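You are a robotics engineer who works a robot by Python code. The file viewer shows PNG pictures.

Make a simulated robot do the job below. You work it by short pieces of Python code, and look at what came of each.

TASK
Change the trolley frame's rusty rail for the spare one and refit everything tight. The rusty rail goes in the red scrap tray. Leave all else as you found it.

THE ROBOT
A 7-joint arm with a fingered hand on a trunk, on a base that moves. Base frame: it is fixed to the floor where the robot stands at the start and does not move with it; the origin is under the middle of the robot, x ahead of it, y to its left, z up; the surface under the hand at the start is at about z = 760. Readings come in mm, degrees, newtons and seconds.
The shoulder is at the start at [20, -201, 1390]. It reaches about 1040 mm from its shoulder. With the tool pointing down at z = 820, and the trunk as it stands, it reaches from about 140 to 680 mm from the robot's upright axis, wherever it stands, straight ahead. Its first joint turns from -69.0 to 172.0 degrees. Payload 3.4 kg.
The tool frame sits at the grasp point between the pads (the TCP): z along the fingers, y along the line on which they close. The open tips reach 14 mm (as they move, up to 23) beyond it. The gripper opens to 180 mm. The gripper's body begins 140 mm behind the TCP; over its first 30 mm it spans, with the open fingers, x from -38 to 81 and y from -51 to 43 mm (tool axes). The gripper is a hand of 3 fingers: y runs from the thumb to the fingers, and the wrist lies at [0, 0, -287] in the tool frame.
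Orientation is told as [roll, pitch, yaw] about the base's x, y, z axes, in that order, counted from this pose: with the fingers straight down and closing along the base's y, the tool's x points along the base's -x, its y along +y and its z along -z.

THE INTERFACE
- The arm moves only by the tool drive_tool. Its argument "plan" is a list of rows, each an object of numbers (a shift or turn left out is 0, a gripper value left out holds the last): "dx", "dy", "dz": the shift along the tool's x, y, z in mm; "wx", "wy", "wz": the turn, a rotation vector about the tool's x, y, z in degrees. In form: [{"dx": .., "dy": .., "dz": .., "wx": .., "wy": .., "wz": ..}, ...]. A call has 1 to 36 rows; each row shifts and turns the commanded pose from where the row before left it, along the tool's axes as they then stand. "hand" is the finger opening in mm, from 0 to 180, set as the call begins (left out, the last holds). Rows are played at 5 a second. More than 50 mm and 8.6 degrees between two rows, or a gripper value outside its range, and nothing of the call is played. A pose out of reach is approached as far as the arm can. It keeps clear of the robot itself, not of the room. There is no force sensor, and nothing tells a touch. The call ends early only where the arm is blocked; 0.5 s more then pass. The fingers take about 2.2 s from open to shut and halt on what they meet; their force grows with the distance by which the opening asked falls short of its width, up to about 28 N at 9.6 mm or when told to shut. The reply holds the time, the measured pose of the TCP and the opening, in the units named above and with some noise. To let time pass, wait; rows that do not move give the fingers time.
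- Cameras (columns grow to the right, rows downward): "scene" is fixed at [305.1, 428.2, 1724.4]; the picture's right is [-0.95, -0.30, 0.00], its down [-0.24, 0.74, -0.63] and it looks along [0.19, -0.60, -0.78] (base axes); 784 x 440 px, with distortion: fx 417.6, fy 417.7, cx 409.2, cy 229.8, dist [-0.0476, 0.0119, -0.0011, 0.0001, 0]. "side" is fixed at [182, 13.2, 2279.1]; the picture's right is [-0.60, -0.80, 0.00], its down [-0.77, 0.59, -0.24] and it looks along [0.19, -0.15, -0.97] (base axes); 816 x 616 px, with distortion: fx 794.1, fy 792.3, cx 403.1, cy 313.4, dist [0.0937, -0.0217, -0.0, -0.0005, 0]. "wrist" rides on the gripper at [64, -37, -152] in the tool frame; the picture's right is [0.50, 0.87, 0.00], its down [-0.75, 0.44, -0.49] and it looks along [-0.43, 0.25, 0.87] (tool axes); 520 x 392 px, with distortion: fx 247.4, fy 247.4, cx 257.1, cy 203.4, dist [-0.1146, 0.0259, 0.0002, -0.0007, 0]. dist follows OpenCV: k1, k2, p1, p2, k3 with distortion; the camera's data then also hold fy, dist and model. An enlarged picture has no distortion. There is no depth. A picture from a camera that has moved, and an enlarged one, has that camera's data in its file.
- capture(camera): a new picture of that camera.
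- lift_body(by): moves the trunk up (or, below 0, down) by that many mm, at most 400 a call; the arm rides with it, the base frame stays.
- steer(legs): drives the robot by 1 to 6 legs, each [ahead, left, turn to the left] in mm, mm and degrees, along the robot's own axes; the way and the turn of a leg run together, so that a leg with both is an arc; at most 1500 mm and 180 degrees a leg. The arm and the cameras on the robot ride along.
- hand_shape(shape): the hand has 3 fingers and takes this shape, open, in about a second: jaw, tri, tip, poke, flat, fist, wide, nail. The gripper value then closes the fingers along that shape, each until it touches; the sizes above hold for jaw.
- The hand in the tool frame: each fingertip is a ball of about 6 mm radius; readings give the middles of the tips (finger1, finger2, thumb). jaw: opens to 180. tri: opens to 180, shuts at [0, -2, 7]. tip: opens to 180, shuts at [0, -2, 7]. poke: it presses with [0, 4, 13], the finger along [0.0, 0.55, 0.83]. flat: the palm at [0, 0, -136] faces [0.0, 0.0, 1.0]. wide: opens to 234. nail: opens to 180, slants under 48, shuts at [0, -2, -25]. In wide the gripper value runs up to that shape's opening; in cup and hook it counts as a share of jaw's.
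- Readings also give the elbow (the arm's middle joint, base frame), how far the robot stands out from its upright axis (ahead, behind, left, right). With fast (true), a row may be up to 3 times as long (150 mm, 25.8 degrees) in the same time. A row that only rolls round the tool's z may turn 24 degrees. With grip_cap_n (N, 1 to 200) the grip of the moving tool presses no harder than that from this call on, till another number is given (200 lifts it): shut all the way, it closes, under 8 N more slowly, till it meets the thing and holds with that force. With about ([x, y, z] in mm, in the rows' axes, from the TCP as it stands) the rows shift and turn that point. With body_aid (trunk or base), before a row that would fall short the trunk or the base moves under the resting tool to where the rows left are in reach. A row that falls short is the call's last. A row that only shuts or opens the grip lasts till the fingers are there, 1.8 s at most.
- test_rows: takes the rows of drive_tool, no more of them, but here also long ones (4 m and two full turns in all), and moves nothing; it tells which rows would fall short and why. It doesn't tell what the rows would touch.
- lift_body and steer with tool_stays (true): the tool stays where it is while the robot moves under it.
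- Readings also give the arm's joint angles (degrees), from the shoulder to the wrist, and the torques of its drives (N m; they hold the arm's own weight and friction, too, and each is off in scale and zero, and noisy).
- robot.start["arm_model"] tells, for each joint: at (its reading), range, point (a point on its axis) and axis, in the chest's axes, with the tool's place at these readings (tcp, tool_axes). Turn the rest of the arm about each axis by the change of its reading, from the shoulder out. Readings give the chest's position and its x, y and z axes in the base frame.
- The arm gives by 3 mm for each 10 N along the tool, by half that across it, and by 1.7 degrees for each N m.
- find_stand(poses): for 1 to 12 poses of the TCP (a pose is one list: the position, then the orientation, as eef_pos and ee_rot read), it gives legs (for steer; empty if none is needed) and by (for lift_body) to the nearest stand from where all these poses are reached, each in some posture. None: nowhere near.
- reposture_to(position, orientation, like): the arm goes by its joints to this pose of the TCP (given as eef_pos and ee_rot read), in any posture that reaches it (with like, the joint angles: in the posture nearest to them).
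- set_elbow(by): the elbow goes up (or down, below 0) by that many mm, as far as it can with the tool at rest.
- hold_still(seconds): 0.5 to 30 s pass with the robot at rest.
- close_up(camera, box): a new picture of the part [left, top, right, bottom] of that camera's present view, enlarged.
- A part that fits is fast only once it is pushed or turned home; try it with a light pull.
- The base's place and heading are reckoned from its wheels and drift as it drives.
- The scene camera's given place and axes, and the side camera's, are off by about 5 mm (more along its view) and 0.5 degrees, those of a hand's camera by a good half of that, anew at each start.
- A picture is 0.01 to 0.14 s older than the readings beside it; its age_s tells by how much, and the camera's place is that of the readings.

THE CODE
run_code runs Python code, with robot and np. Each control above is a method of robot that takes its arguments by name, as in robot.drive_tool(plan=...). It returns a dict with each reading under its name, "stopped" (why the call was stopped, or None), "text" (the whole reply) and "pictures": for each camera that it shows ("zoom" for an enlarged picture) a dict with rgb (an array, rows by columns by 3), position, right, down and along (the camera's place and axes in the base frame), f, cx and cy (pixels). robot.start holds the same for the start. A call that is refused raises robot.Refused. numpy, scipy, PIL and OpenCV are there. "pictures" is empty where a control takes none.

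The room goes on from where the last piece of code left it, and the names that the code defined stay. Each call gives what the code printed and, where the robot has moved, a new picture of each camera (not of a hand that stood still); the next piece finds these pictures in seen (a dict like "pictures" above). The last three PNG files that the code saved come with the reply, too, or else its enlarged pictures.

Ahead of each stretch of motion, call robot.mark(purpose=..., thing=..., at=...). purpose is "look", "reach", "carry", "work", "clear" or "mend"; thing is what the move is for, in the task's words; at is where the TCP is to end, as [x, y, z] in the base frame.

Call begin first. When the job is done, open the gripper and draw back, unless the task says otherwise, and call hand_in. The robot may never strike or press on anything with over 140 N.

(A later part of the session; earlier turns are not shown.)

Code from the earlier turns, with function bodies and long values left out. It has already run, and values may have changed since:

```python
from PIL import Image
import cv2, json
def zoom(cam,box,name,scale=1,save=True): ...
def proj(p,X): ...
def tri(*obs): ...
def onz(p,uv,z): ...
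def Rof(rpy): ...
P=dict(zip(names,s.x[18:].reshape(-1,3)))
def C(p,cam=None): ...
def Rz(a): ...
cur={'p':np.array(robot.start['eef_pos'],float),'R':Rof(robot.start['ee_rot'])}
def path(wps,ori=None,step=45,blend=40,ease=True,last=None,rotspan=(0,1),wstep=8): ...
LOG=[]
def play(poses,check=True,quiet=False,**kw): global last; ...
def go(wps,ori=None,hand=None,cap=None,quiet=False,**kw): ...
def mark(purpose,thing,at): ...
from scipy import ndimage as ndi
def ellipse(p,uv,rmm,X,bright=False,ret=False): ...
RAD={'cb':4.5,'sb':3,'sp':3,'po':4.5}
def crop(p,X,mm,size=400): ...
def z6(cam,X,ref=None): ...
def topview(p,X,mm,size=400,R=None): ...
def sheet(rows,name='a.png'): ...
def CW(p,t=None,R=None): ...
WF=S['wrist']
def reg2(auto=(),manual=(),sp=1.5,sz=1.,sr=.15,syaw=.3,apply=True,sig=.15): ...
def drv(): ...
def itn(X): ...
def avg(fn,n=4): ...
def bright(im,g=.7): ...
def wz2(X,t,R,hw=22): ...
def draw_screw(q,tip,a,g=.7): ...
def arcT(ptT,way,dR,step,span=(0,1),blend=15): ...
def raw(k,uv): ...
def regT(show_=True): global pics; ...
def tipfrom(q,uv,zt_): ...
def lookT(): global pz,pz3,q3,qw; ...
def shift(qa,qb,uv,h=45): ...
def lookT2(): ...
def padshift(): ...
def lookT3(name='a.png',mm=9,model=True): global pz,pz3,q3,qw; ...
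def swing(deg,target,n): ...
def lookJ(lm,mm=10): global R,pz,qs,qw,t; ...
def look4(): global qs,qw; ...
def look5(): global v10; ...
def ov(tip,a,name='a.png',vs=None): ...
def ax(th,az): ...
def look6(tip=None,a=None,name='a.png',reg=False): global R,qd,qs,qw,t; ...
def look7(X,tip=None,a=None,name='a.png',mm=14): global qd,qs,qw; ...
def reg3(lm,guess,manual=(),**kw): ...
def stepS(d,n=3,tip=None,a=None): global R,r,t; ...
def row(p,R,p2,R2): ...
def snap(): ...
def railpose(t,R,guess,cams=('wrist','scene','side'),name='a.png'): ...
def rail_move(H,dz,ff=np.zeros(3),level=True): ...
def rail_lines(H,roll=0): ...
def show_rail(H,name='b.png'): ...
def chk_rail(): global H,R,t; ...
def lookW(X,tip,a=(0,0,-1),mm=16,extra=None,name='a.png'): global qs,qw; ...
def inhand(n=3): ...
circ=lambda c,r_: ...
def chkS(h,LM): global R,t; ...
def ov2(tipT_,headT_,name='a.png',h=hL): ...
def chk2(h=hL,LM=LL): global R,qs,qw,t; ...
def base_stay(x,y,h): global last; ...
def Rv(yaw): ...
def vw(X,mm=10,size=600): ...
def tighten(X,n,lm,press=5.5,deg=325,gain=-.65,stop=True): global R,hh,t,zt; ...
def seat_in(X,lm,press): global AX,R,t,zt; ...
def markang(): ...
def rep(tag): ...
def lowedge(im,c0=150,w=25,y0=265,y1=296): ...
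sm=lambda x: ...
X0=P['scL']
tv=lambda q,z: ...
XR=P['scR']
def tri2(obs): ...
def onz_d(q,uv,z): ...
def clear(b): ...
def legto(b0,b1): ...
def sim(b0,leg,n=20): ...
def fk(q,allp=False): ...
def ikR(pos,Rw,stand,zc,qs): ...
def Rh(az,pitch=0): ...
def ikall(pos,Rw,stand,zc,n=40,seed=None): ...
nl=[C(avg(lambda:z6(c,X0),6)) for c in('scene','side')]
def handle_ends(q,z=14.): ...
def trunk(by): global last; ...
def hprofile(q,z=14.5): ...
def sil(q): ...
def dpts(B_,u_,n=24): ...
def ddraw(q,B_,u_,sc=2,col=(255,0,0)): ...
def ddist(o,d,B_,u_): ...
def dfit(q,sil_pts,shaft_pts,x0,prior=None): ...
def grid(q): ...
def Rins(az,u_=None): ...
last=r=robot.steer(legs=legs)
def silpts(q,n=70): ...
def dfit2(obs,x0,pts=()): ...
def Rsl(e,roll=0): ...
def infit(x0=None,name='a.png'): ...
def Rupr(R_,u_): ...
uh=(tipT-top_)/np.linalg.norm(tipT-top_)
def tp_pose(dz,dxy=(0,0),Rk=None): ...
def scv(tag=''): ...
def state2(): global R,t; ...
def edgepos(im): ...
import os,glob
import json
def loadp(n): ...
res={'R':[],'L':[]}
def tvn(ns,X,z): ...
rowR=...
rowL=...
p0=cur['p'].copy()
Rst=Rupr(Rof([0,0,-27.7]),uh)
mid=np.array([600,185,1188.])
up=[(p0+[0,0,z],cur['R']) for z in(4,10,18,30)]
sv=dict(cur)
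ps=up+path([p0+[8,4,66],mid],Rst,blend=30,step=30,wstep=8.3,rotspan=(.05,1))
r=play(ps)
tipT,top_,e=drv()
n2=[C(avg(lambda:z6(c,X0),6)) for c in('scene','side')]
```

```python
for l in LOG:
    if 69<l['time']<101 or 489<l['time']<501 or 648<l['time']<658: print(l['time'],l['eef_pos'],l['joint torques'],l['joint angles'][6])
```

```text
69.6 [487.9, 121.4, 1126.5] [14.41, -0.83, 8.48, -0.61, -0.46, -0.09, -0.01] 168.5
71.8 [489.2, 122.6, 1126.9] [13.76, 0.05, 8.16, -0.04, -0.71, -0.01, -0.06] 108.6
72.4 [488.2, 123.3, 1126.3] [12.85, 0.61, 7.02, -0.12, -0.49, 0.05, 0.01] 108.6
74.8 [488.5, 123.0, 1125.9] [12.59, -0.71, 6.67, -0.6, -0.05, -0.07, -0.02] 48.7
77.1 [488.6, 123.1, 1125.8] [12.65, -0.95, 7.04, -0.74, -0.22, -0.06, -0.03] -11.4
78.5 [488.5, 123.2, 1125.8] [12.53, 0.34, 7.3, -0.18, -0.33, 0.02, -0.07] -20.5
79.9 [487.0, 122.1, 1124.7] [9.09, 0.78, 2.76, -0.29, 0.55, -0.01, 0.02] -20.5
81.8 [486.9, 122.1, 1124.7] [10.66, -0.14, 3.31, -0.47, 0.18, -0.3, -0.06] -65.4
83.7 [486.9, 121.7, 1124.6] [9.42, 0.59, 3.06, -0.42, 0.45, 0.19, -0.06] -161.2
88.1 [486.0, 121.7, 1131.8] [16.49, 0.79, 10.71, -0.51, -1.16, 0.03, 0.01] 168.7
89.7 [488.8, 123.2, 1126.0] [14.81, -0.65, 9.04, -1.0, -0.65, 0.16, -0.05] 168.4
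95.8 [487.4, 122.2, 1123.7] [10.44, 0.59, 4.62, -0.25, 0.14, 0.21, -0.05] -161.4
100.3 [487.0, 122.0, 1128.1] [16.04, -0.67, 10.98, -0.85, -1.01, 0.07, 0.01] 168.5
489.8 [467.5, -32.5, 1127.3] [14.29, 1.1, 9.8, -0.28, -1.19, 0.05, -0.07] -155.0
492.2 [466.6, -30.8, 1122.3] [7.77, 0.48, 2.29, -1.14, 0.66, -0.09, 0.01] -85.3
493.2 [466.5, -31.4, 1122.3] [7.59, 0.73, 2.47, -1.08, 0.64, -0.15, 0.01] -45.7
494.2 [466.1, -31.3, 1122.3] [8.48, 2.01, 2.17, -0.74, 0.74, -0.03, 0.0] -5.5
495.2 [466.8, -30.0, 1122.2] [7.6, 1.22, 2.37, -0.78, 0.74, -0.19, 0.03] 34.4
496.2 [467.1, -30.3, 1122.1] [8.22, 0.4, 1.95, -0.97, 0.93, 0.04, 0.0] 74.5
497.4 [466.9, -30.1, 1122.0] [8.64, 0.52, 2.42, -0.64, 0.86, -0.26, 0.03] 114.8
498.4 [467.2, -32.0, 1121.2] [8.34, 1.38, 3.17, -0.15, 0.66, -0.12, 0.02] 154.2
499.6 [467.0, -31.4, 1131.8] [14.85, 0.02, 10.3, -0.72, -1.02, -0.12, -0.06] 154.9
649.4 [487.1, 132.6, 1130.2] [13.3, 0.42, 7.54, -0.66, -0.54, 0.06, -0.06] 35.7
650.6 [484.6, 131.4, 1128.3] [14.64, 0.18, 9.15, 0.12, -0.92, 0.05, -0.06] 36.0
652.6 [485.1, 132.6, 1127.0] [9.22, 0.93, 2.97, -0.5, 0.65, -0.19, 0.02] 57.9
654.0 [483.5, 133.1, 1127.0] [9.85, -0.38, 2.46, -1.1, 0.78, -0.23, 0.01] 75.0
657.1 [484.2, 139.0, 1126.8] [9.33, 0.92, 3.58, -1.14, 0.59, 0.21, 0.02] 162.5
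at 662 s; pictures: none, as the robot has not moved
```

```python
tipT=np.array([-0.9,-5.3,154.6]);top_=np.array([1.25,6.1,-37.4]);uh=(tipT-top_)/np.linalg.norm(tipT-top_)
Rs=Rupr(Rof([0,0,-27.]),uh);tg=X0+[0,0,8]-Rs@tipT
mark('work','left screw',tg)
r=go([tg+[10,5,40],tg],Rs,step=30,blend=25,rotspan=(0,.7))
t,R=reg2(['bolt1','bolt3','postL'],sp=4,sz=4,sr=.5,syaw=.5,apply=False)
tT,top2,e=drv();ma=markang();tT=tT+[0,0,2];tp=t+R@tT;print(tT,top2,e,ma,tp-X0,R@(tT-top2))
ws=crop(CW(wz2(X0,t,R,25),t,R),X0+[0,0,1],16,600);a=crop(C(avg(lambda:z6('scene',X0),3)),X0+[0,0,1],16,600);print(proj(a,tp-R@[0,0,2]),proj(ws,tp));sheet([[ws['rgb'],a['rgb']]])
```

```text
t 664.3 pos [ 483.4  131.4 1140.4] d [-1.45 12.42  0.66] rot [3.0, 0.3, -26.3] w 30.1 stop None
   q [88.5, 11.0, -81.9, 110.5, 89.6, -95.4, 36.2] tq [15.45, 0.59, 10.61, -0.8, -1.22, 0.1, -0.07] chest [36.8, -5.2, 1383.3]
reg [-2.    1.06  0.29 -0.54 -0.18 -0.05] res [ 0.   -0.01 -0.02  0.01  0.02 -0.01] -> [ 482.85  120.04 1140.03] [  3.     0.24 -27.04]
[ -0.32  -6.74 154.67] [  1.33   6.1  -37.6 ] 0.06275566426172396 (np.float64(-31.8), array([  1.3,   6.1, -37.6])) [-2.68 -1.4   8.12] [  -0.49   -2.84 -192.68]
[344.24 213.75] [279.32 281.59]
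at 664 s; pictures: scene, wrist, side, a.png
```

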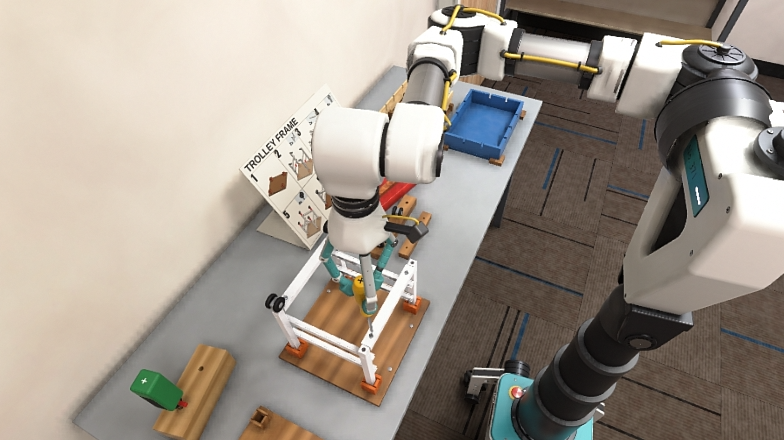

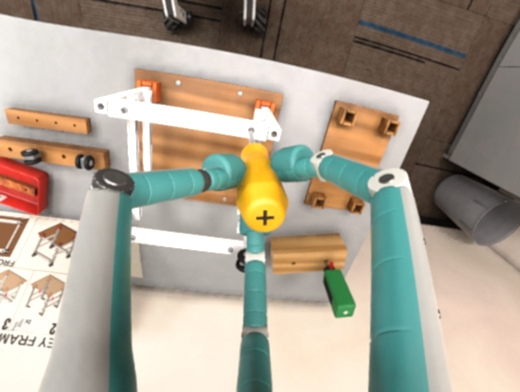

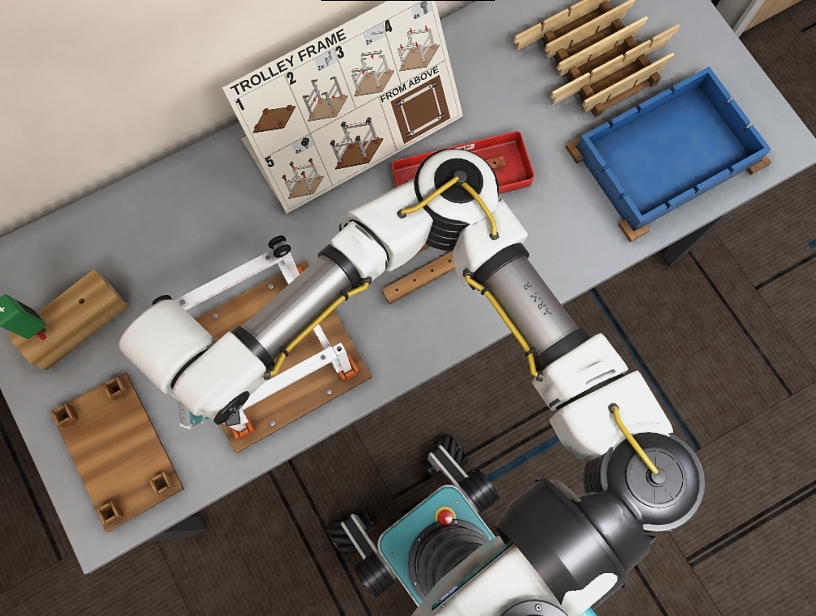

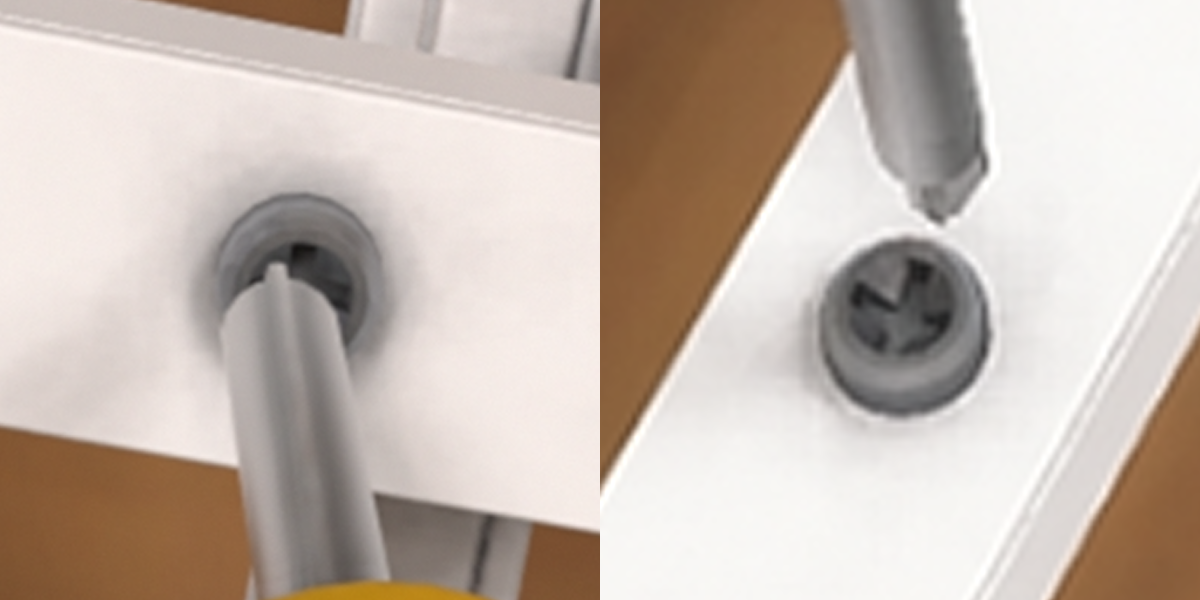

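```python
cur['p']=t.copy();cur['R']=R.copy();tipT=tT.copy();uh=(tT-top2)/np.linalg.norm(tT-top2);Rs=Rupr(R,uh)
r=play([tp_pose(6,(-.4,-.3)),tp_pose(3,(-.4,-.4)),tp_pose(0,(-.4,-.4)),tp_pose(-3,(-.4,-.4)),tp_pose(-6,(-.4,-.4))]);print(r['fingertips'])
ims=state2();sheet([ims])
```

```text
t 665.5 pos [ 486.5  130.5 1127.2] d [ 1.77 11.74  1.32] rot [3.9, 0.9, -26.3] w 30.4 stop None
   q [87.1, 11.9, -82.5, 111.0, 87.9, -94.0, 35.6] tq [14.48, -0.96, 9.08, -0.07, -0.89, 0.06, 0.03] chest [36.6, -5.3, 1383.4]
[[15.7, 9.1, 4.9], [-15.0, 9.2, 5.4], [0.4, -13.1, 3.2]]
reg [1.04 0.17 1.57 0.15 0.18 0.04] res [ 0.    0.   -0.   -0.01 -0.    0.01] -> [ 485.77  118.93 1127.44] [  3.87   0.71 -26.99]
[ -0.91   6.42 154.46] [  1.27   6.09 -37.81] mark -31.7 world 4.7 [ 6.65 11.59 -3.33] [   5.86   11.96 -191.82] [1.04 0.17 1.57]
at 666 s; pictures: scene, wrist, side, a.png
```

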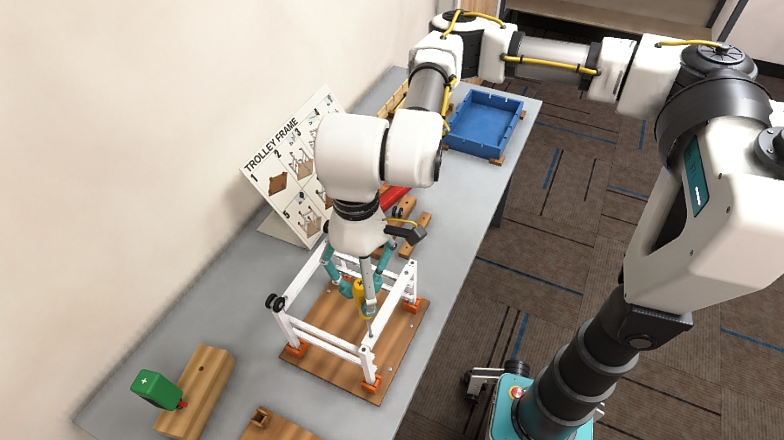

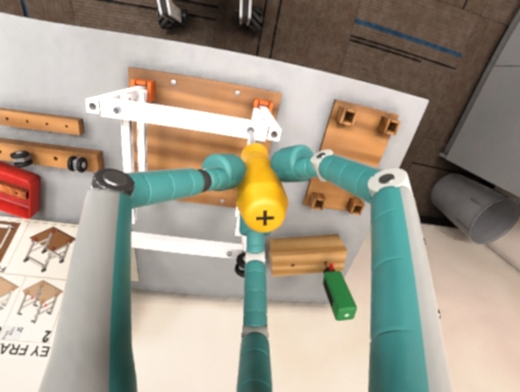

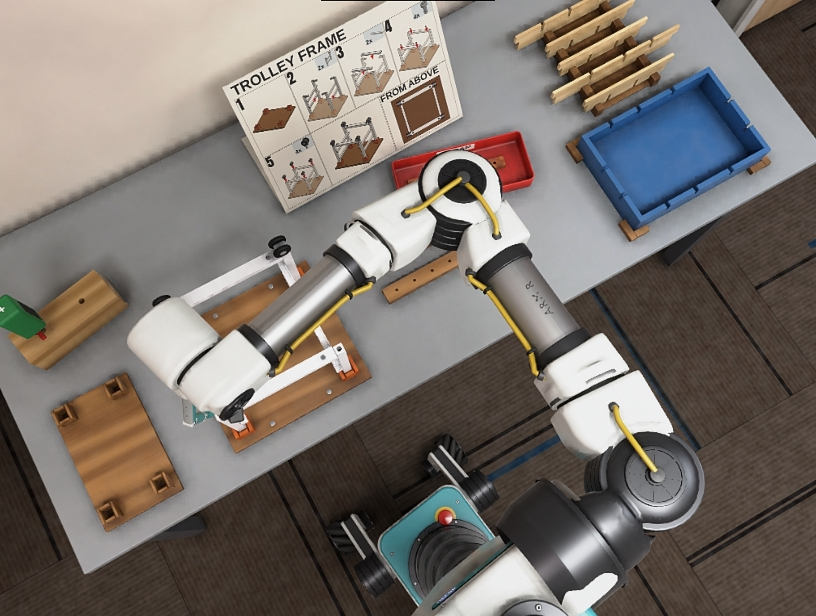

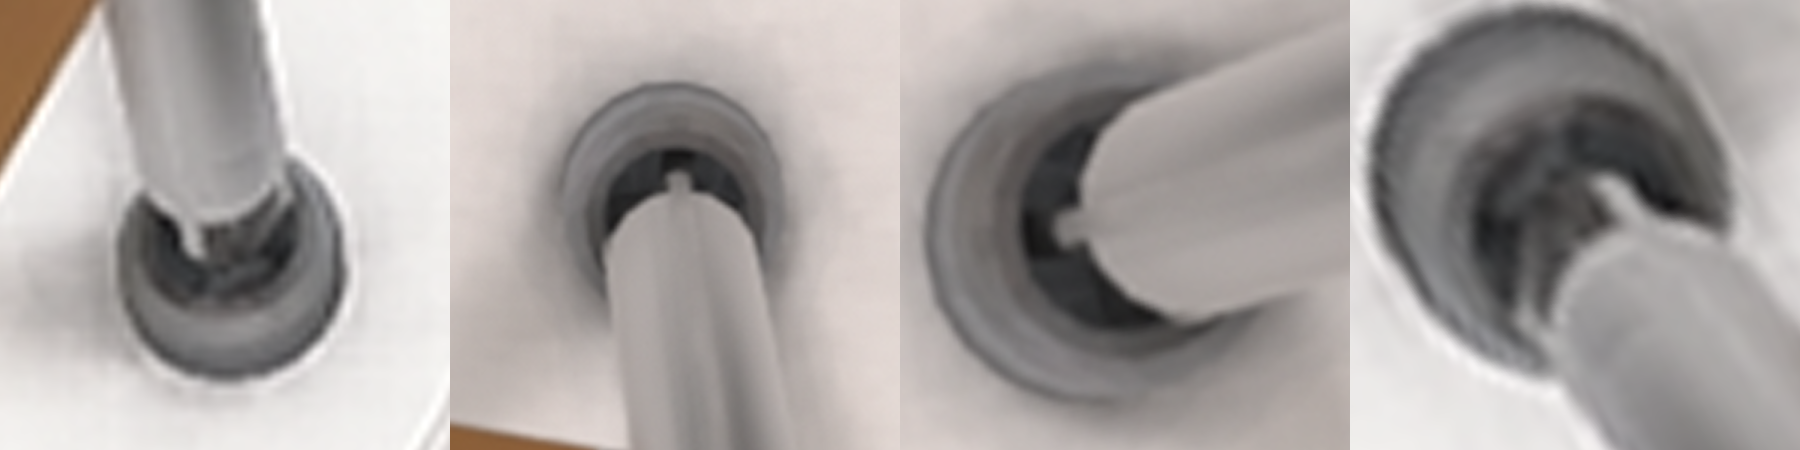

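```python
off_=np.array([-1.1,-.3]);mark('work','left screw',tp_pose(-21,off_)[0])
r=play([tp_pose(-10,(-.7,-.4)),tp_pose(-14,(-.9,-.3)),tp_pose(-18,off_),tp_pose(-21,off_)]);F=np.array(r['fingertips']);print(F)
assert np.abs(F[:,:2]-[[15.7,9.1],[-15,9.2],[.4,-13.1]]).max()<2.5
r=play([tp_pose(-21,off_,Rz(-a_)@Rs) for a_ in(3,9,16,23,30,37,44,48,50)]);print(r['fingertips'])
im5=state2();sheet([im5,ims])
e0,A=edgepos(ims[0]);e_,_=edgepos(im5[0]);print(np.linalg.lstsq(A,e_-e0,rcond=None)[0])
```

```text
t 666.9 pos [ 487.3  131.2 1126.1] d [ 3.27 12.34 15.22] rot [4.7, 0.4, -26.4] w 30.9 stop None
   q [86.6, 12.1, -82.8, 110.9, 86.7, -93.4, 35.3] tq [4.83, 1.01, -3.24, -0.66, 2.18, -0.68, -0.08] chest [33.8, -7.3, 1384.1]
[[ 15.4  10.    4.8]
 [-16.1  10.2   4.3]
 [ -0.6 -11.7   3.1]]
t 669.4 pos [ 485.   133.9 1111.9] d [ 3.5  13.18  1.02] rot [3.8, 0.6, -76.2] w 3.1 stop None
   q [85.2, 10.2, -84.1, 111.8, 83.4, -95.9, 87.6] tq [15.22, 0.05, 10.77, -0.21, -0.96, 0.08, -0.06] chest [35.9, -6.2, 1385.8]
[[6.4, 1.5, 5.9], [-5.5, 4.6, 5.6], [0.0, -5.6, 5.8]]
reg [2.65 0.34 0.07 0.11 0.28 0.21] res [ 0.02 -0.   -0.02 -0.01  0.01  0.01] -> [ 484.15  121.06 1110.94] [  3.57   0.66 -76.82]
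[-717.99  281.97 1318.72] [-720.97  276.55 1126.45] mark 30.2 world -17.0 [  512.53  -603.25 -1172.98] [  15.75    9.02 -191.51] [2.65 0.34 0.07]
[15.89 -6.25]
at 670 s; pictures: scene, wrist, side, a.png
```

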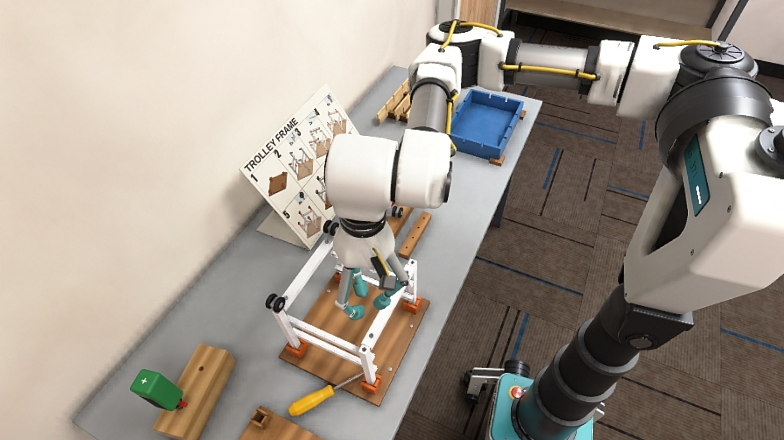

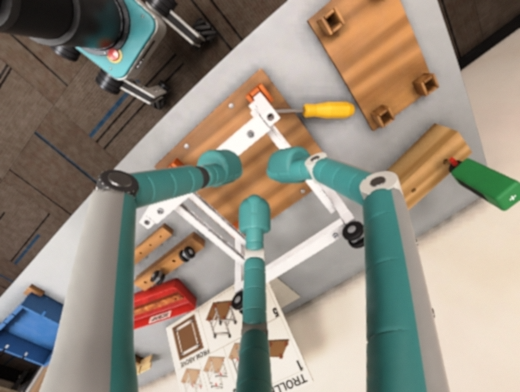

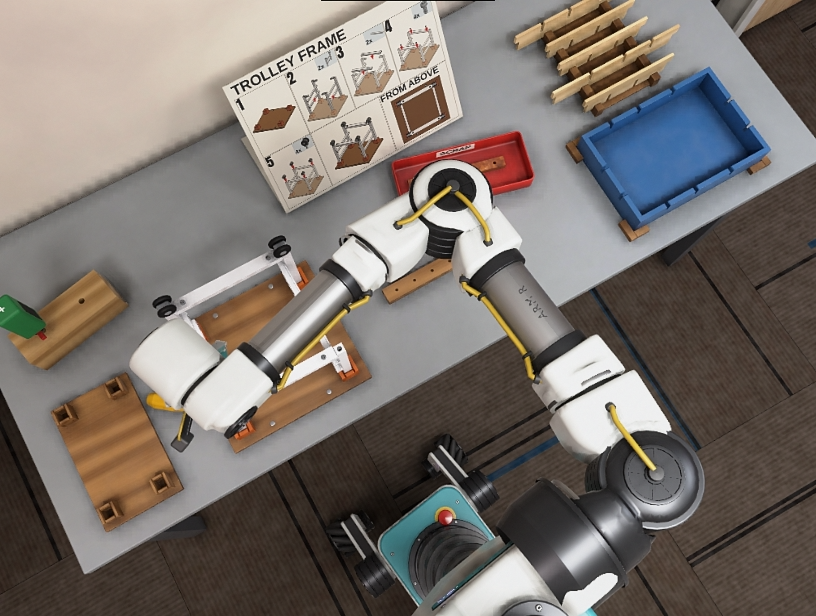

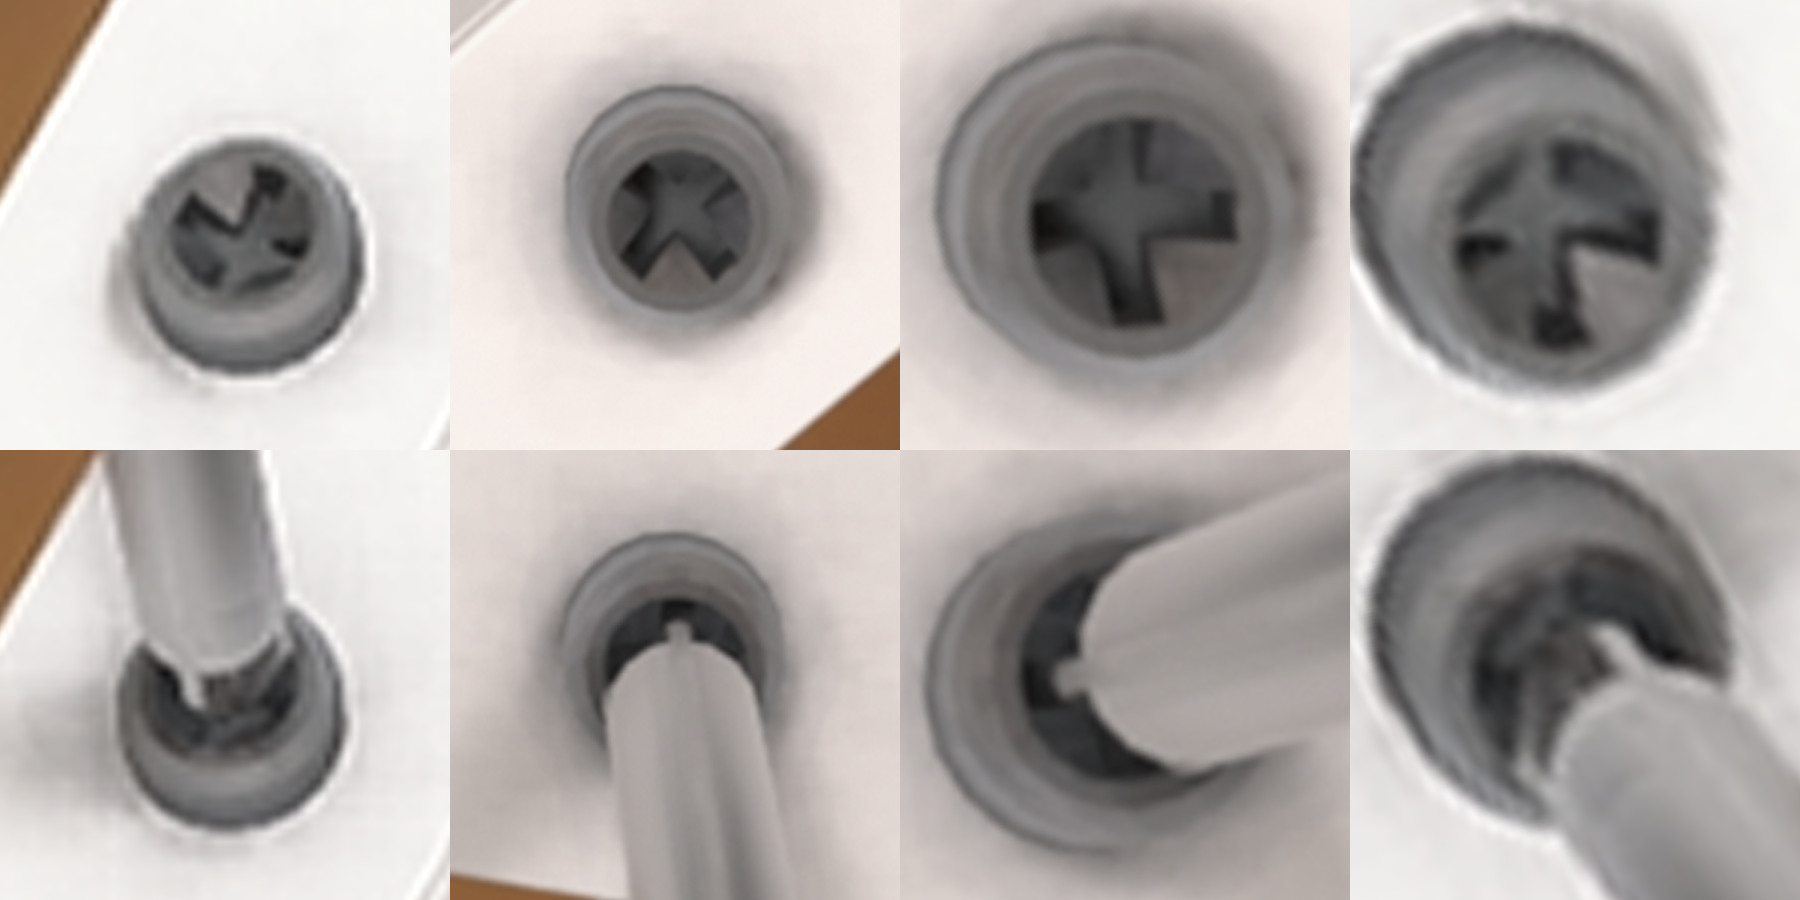

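```python
sa=C(avg(lambda:zoom('scene',[265,355,395,428],'tmp',1,False),3),'scene')
pw_=zoom('wrist',[255,65,385,163],'tmp',1,False);t,R=reg2(['bolt1','bolt3'],sp=3,sz=3,sr=.4,syaw=.4,apply=True);qw_=CW(pw_,t,R)
Image.fromarray(sa['rgb']).save('a.png');Image.fromarray(pw_['rgb']).resize((1040,784),Image.BICUBIC).save('b.png')
def chk(keys,cam):
    o={}
    for k in keys:
        q=C(z6(cam,P[k]))
        try:
            uv,e=ellipse(q,proj(q,P[k]),RAD[k[:2]],P[k],bright=k[:2]=='bo',ret=True)[:2];o[k]=onz(q,uv,P[k][2]);print(cam,k,(o[k]-P[k]).round(2),round(e,2))
        except Exception as ex: print(k,ex)
    return o
chk(['postL','postR','bolt1','bolt3'],'scene');chk(['postR','bolt1','bolt3'],'side');print(P['bolt1'],P['bolt2'],P['bolt3'])
```

```text
reg [ 0.65  0.38 -0.79  0.08 -0.08  0.11] res [ 0.01 -0.   -0.01  0.  ] -> [ 482.15  121.1  1110.09] [  3.91   0.55 -76.92]
scene postL [-0.6  -0.45  0.  ] 0.15
scene postR [-0.1 -0.4  0. ] 0.13
scene bolt1 [-0.14  0.02  0.  ] 0.22
scene bolt3 [-0.18  0.21  0.  ] 0.21
side postR [ 0.02 -0.4   0.  ] 0.17
side bolt1 [-0.15 -0.16  0.  ] 0.17
side bolt3 [-0.33  0.07  0.  ] 0.17
[447.23 -13.57 775.44] [685.43 -44.91 775.51] [463.16 105.36 775.51]
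at 670 s; pictures: a.png, b.png
```

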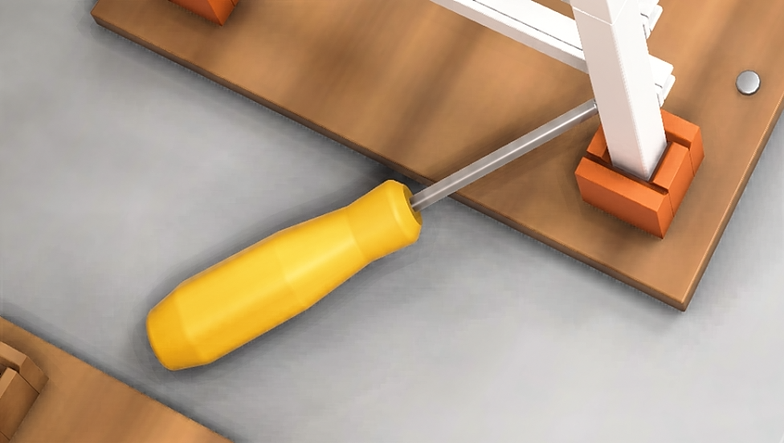

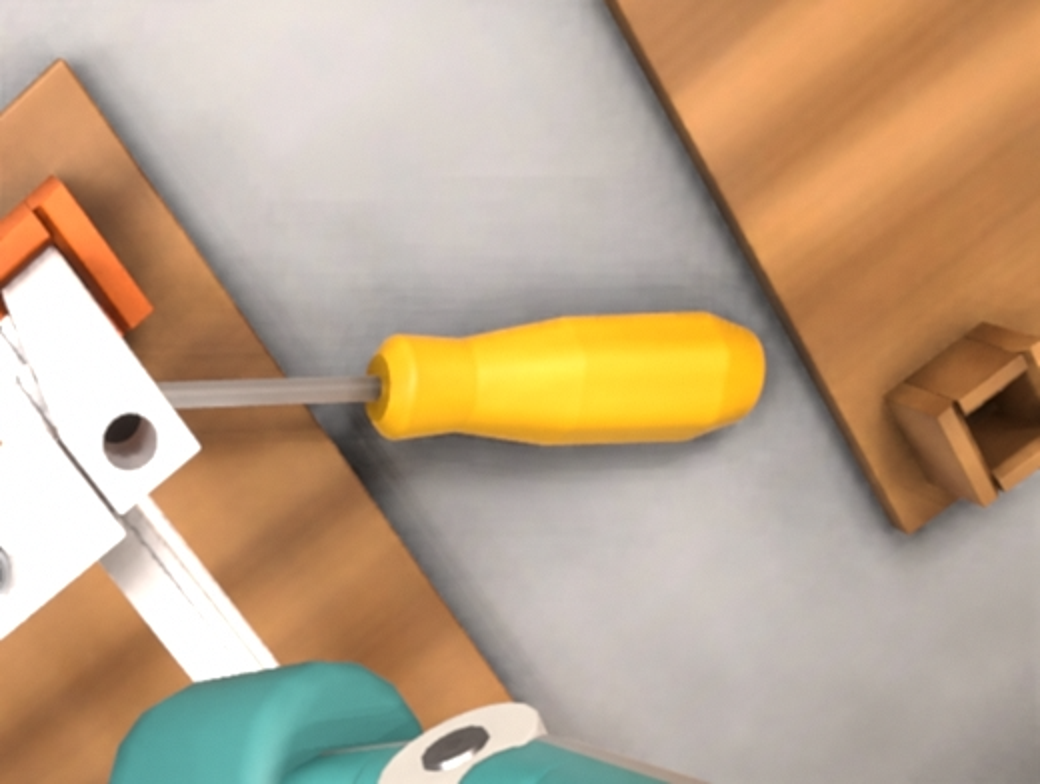

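```python
NK,e2=tri((sa,(416,203)),(qw_,(378/2,388/2)));print(NK,e2,onz(sa,(597,106),780),onz(sa,(150,345),778))
B0=onz(sa,(160,342),778);ut=NK-B0;ut/=np.linalg.norm(ut)
BT,uT,e=dfit2([(sa,silpts(sa)),(qw_,silpts(qw_))],np.r_[B0,np.arctan2(ut[1],ut[0]),np.arcsin(ut[2])],[(sa,(416,203),103.5),(qw_,(378/2,388/2),103.5),(sa,(597,106),186)])
print(BT,uT,np.degrees(np.arctan2(uT[1],uT[0])),np.degrees(np.arcsin(uT[2])),np.abs(e).mean(),'axis height at 35',(BT+uT*35)[2]-762.6,'tip',BT+uT*190)
sheet([[ddraw(sa,BT,uT,1)]],'a.png');sheet([[ddraw(qw_,BT,uT,2)]],'b.png')
print('socket',onz(qw_,(960/2,402/2),800),onz(qw_,(997/2,490/2),800),tri((qw_,(960/2,402/2)),(sa,(12,368))),'board corner',onz(qw_,(908/2,530/2),772),onz(qw_,(610/2,2),772))
hT=uT*[1,1,0];hT/=np.linalg.norm(hT);Rs=Rsl(40);cS=BT+uT*45;cS[2]=762.6+19.3;posS=cS-Rs[:,2]*6.5
pts=dict(f1=[26,15,6.5],f2=[-26,15,6.5],j1=[40,23,-21],j2=[-40,23,-21],k1=[65,37,-67],k2=[-65,37,-67],body=[0,43,-140],wrist=[0,0,-287],cam=[64,-37,-152]);print(posS,{k:(posS+Rs@v).round().tolist() for k,v in pts.items()})
for st in((190,380,10),(200,330,20),(190,420,0)):
    for pos in(posS,posS-hT*35+[0,0,40]):
        for m,q,pp in ikall(pos,Rs,st,1389.6,20,[55,25,-90,60,100,-90,30])[:1]: print('  ',st,round(m),q.round(0),'elbow',pp[3].round(0))
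```

```text
[564.6  192.35 795.17] [0.85, 0.85] [515.34 133.53 780.  ] [641.57 264.34 778.  ]
[ 446.55  183.26 1184.  ] [-0.25  0.66 -0.71] 111.05793041843553 -44.91230595487447 14.961018808918016 axis height at 35 396.6921213862478 tip [ 398.2   308.83 1049.86]
socket [676.6  290.59 800.  ] [703.15 285.46 800.  ] (array([676.55, 290.2 , 801.09]), [0.51, 0.51]) board corner [710.78 269.35 772.  ] [548.19 288.73 772.  ]
[436.88 208.36 786.08] {'f1': [463.0, 213.0, 770.0], 'f2': [414.0, 195.0, 770.0], 'j1': [485.0, 194.0, 782.0], 'j2': [411.0, 165.0, 782.0], 'k1': [525.0, 162.0, 801.0], 'k2': [403.0, 115.0, 801.0], 'body': [485.0, 82.0, 843.0], 'wrist': [516.0, 3.0, 971.0], 'cam': [530.0, 145.0, 912.0]}
   (190, 380, 10) 36 [ 34.  73. -90. 108. 128. -37.  68.] elbow [ 385. -151. 1277.]
   (190, 380, 10) 34 [ 33.  80. -84. 110. 130. -43.  67.] elbow [ 366. -167. 1310.]
   (200, 330, 20) 30 [ 30.  77. -94. 114. 134. -23.  65.] elbow [ 468. -173. 1289.]
   (200, 330, 20) 27 [ 27.  84. -87. 117. 136. -29.  64.] elbow [ 449. -192. 1330.]
   (190, 420, 0) 42 [ 31.  68. -79. 102. 120. -51.  70.] elbow [ 307. -121. 1247.]
   (190, 420, 0) 41 [ 34.  73. -78. 103. 123. -56.  69.] elbow [ 298. -135. 1277.]
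at 670 s; pictures: a.png, b.png
```

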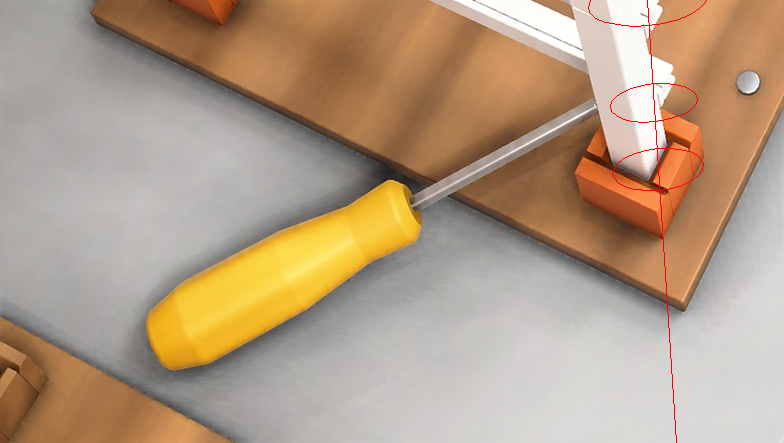

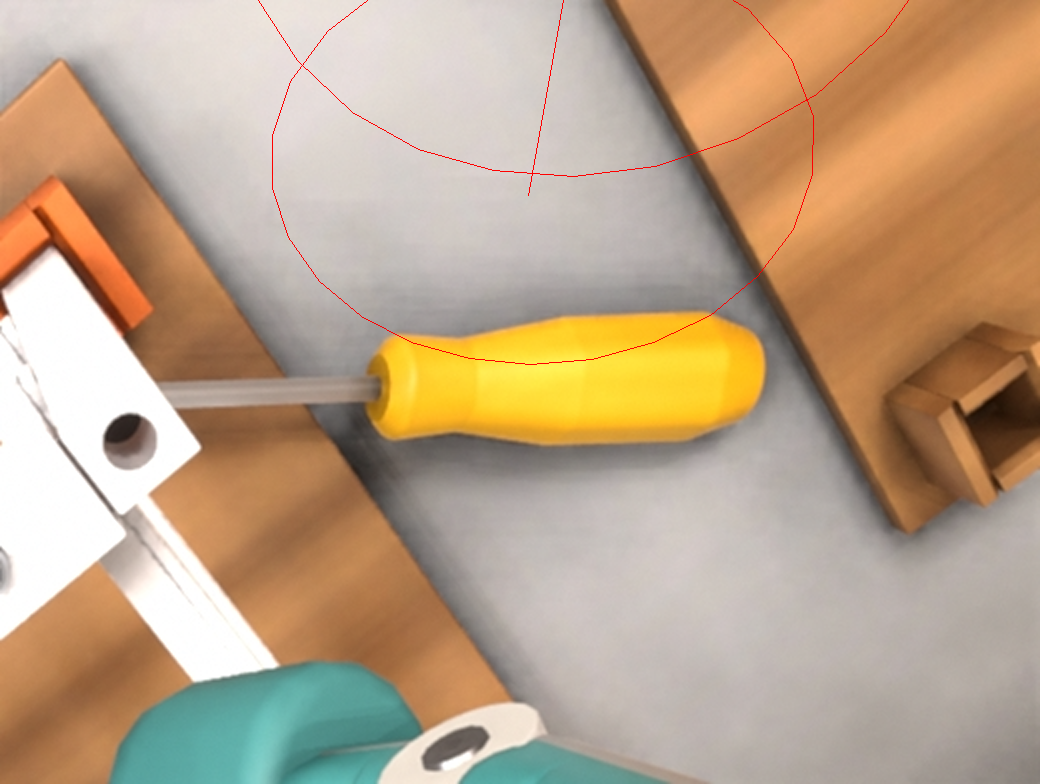

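```python
def silpts(q,n=70):
    im=q['rgb'].astype(np.float32);m=(im[...,1]-im[...,2]>88)&(im[...,1]>.62*im[...,0]);l,k=ndi.label(ndi.binary_opening(m,iterations=2));m=ndi.binary_dilation(ndi.binary_fill_holes(l==np.argmax(np.bincount(l.ravel())[1:])+1))
    c=max(cv2.findContours(m.astype(np.uint8),cv2.RETR_EXTERNAL,cv2.CHAIN_APPROX_NONE)[0],key=len)[:,0].astype(float);return c[np.linspace(0,len(c)-1,n).astype(int)]
spa,spw=silpts(sa),silpts(qw_);print(spa.min(0),spa.max(0),spw.min(0),spw.max(0))
B0=onz(sa,(160,342),776);ut=onz(sa,(416,203),785)-B0;ut/=np.linalg.norm(ut)
BT,uT,e=dfit2([(sa,spa),(qw_,spw)],np.r_[B0,np.arctan2(ut[1],ut[0]),np.arcsin(ut[2])],[(sa,(416,203),103.5),(qw_,(378/2,388/2),103.5),(sa,(597,106),186)])
print(BT,uT,np.degrees(np.arctan2(uT[1],uT[0])),np.degrees(np.arcsin(uT[2])),np.abs(e).mean(),'axis height at 16, 35',(BT+uT*16)[2]-762.6,(BT+uT*35)[2]-762.6,'tip',BT+uT*190)
sheet([[ddraw(sa,BT,uT,1)]],'a.png');sheet([[ddraw(qw_,BT,uT,2)]],'b.png')
```

```text
[146. 180.] [421. 368.] [186. 156.] [382. 221.]
[640.74 261.52 772.77] [-0.72 -0.67  0.18] -137.19469252914868 10.58704022062601 0.7510041914206912 axis height at 16, 35 13.108376575595457 16.599227859757434 tip [503.71 134.61 807.68]
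at 670 s; pictures: a.png, b.png
```

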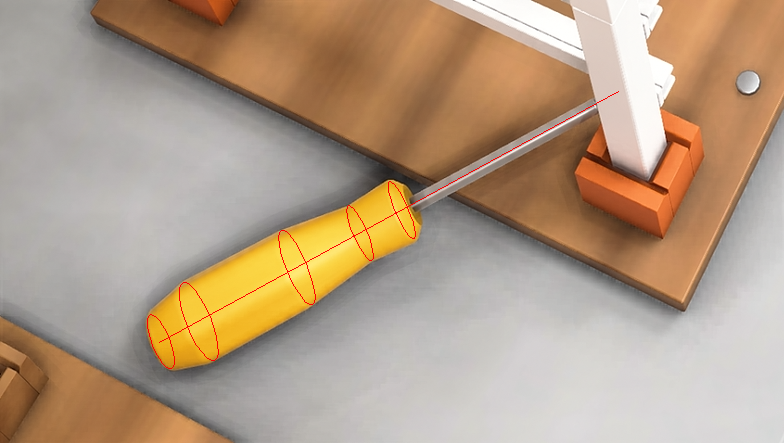

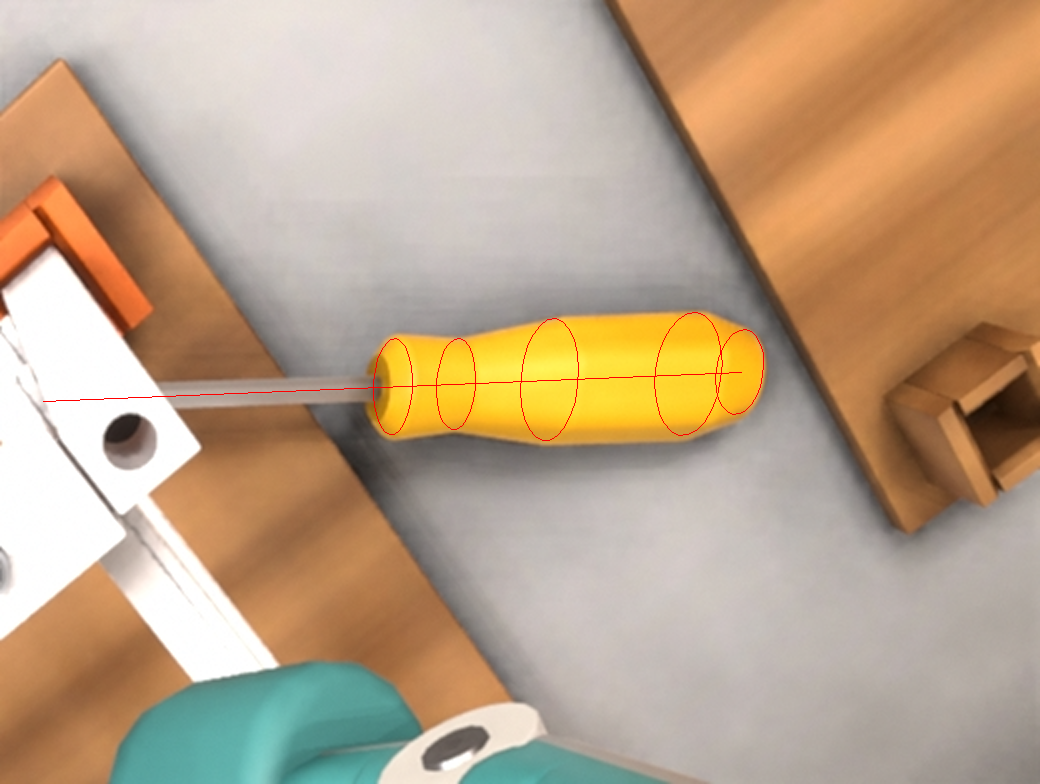

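```python
BT1,uT1=BT.copy(),uT.copy()
mark('mend','the fallen screwdriver',cur['p']+[91,348,0])
b=np.array(last['robot x, y, heading']);r0=last
last=r=robot.steer(legs=[[round(float(v),1) for v in legto(b,np.array([122,342,0.6]))]]);LOG.append({k:v for k,v in r.items() if k!='pictures'});print(r['text'])
cur['p']=cur['p']+(np.array(r['eef_pos'])-r0['eef_pos'])*[1,1,0];cur['R']=Rz(r['robot x, y, heading'][2]-b[2])@cur['R']
w=CW(WF);print({k:proj(w,P[k]).round().tolist() for k in('bolt1','bolt2','bolt3','postL','yhole','blkc2')})
sb=C(avg(lambda:zoom('side',[110,340,255,450],'tmp',1,False),3),'side');sheet([[ddraw(sb,BT,uT,1)]],'a.png')
```

```text
time: 673.1
eef_pos: [573.8, 479.3, 1111.6]
ee_rot: [3.8, 0.7, -76.2]
gripper_width: 19.6
shape: jaw
fingertips: [[14.0, 8.1, 8.2], [-15.5, 7.6, 6.6], [-0.6, -17.6, 7.9]]
joint angles: [85.1, 10.3, -84.0, 111.9, 83.5, -95.8, 87.6]
joint torques: [15.86, -0.88, 10.1, -0.41, -1.13, -0.1, 0.01]
elbow: [525.3, 108.4, 1357.8]
trunk travel left (down, up): [-491.0, 51.0]
robot x, y, heading: [120.2, 344.1, 0.6]
stands out: [501.0, 288.0, 268.0, 306.0]
chest position: [125.4, 340.0, 1383.9]
chest axes: [[0.9999, 0.0099, -0.0045], [-0.0099, 0.9999, 0.0017], [0.0045, -0.0017, 1.0]]
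{'bolt1': [77.0, 228.0], 'bolt2': [154.0, 280.0], 'bolt3': [103.0, 200.0], 'postL': [75.0, 253.0], 'yhole': [273.0, 264.0], 'blkc2': [248.0, 271.0]}
at 673 s; pictures: scene, wrist, side, a.png
```

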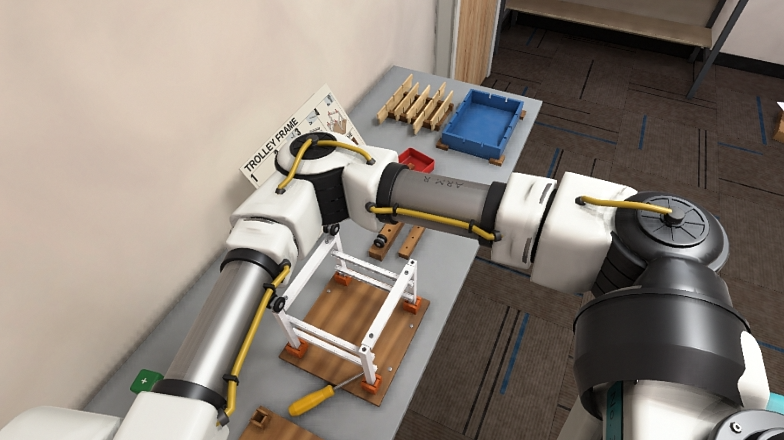

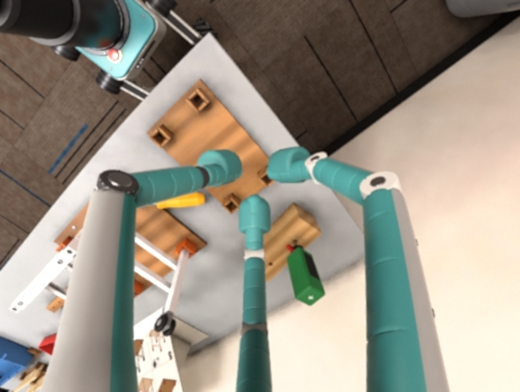

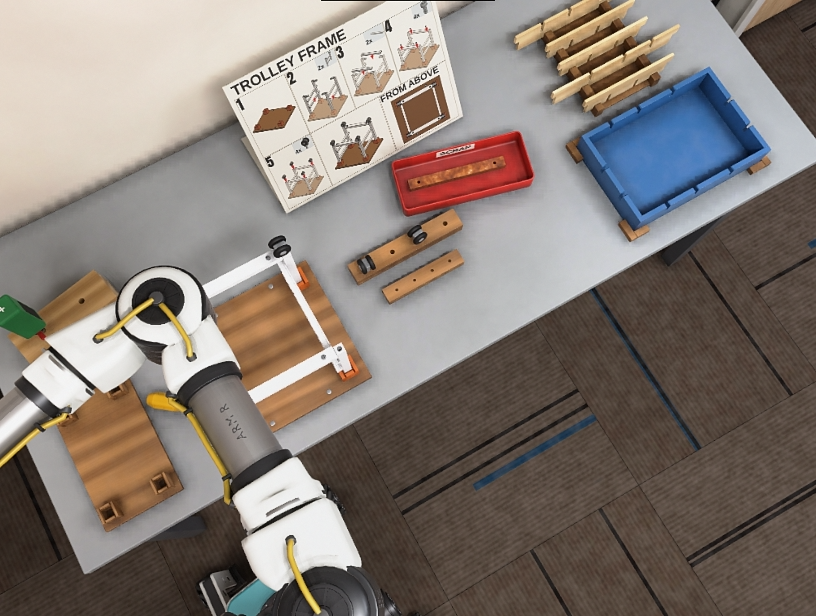

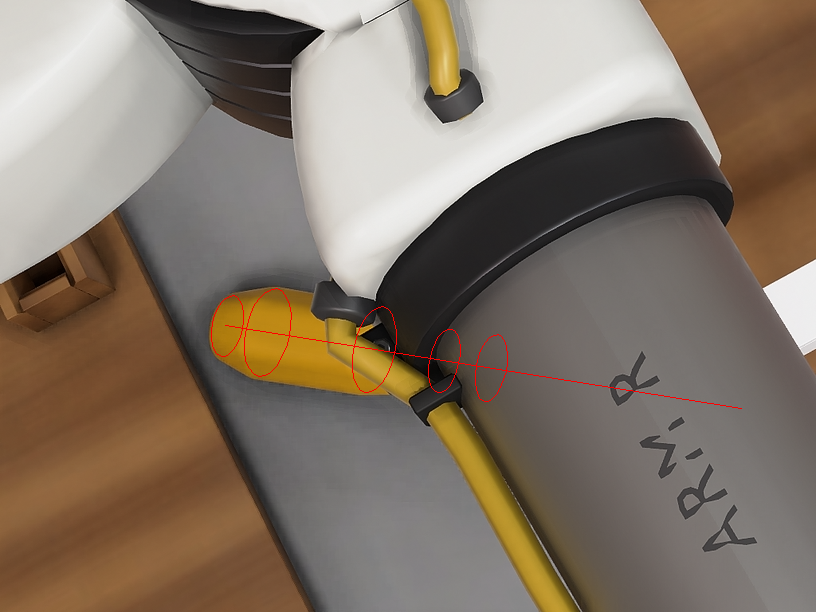

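```python
pw=zoom('wrist',[215,185,385,313],'tmp',1,False)
wf=CW(WF);sc_=pw['f']/247.4
def snapuv(k,uvfull):
    return proj(CW(pw),onz(wf,uvfull,P[k][2]))
t,R=reg2([],[('yhole',pw,snapuv('yhole',(271,264.5))),('gtop',pw,snapuv('gtop',(309,297.5)))],sp=8,sz=2,sr=.2,syaw=.4,sig=1,apply=False);cur['p']=t.copy()
hB=-uT*[1,1,0];hB/=np.linalg.norm(hB);azB=np.degrees(np.arctan2(hB[1],hB[0]));Rg=Rof([0,0,azB-150]);posC=BT-hB*18.5;posC[2]=778.6+6.8;print(azB,posC)
hov=posC+[0,0,55];mark('mend','the fallen screwdriver',posC)
ps=path([[615,290,1010],hov+[0,3,50],hov],Rg,blend=[90,25],step=40,rotspan=(0,.7))
r=play(ps,hand=50,grip_cap_n=12);print(r['elbow'],r['fingertips'])
pw=zoom('wrist',[130,60,350,226],'tmp',1,False);sheet([[ddraw(CW(pw),BT,uT)]],'a.png');print({k:proj(CW(WF),P[k]).round().tolist() for k in('bolt1','bolt2','bolt3')})
```

```text
reg [ 4.23  6.47  1.88 -0.05  0.04 -0.19] res [-1.41 -0.76  1.52  0.93] -> [ 575.18  472.97 1111.97] [  3.77   0.46 -77.12]
42.80530747085133 [627.16 248.95 785.4 ]
t 676.1 pos [626.5 256.2 838.7] d [-0.66  7.25 -1.7 ] rot [-0.4, 0.2, -106.5] w 51.1 stop None
   q [63.0, 34.1, -95.8, 103.6, 62.7, -75.7, 91.2] tq [14.5, 2.19, 9.02, 3.21, -1.08, 0.1, 0.02] chest [126.1, 337.3, 1385.0]
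[446.0, -47.9, 1228.5] [[26.6, 16.3, 7.0], [-26.9, 16.3, 7.4], [0.4, -31.9, 6.9]]
{'bolt1': [93.0, 305.0], 'bolt2': [251.0, 343.0], 'bolt3': [93.0, 243.0]}
at 676 s; pictures: scene, wrist, side, a.png
```

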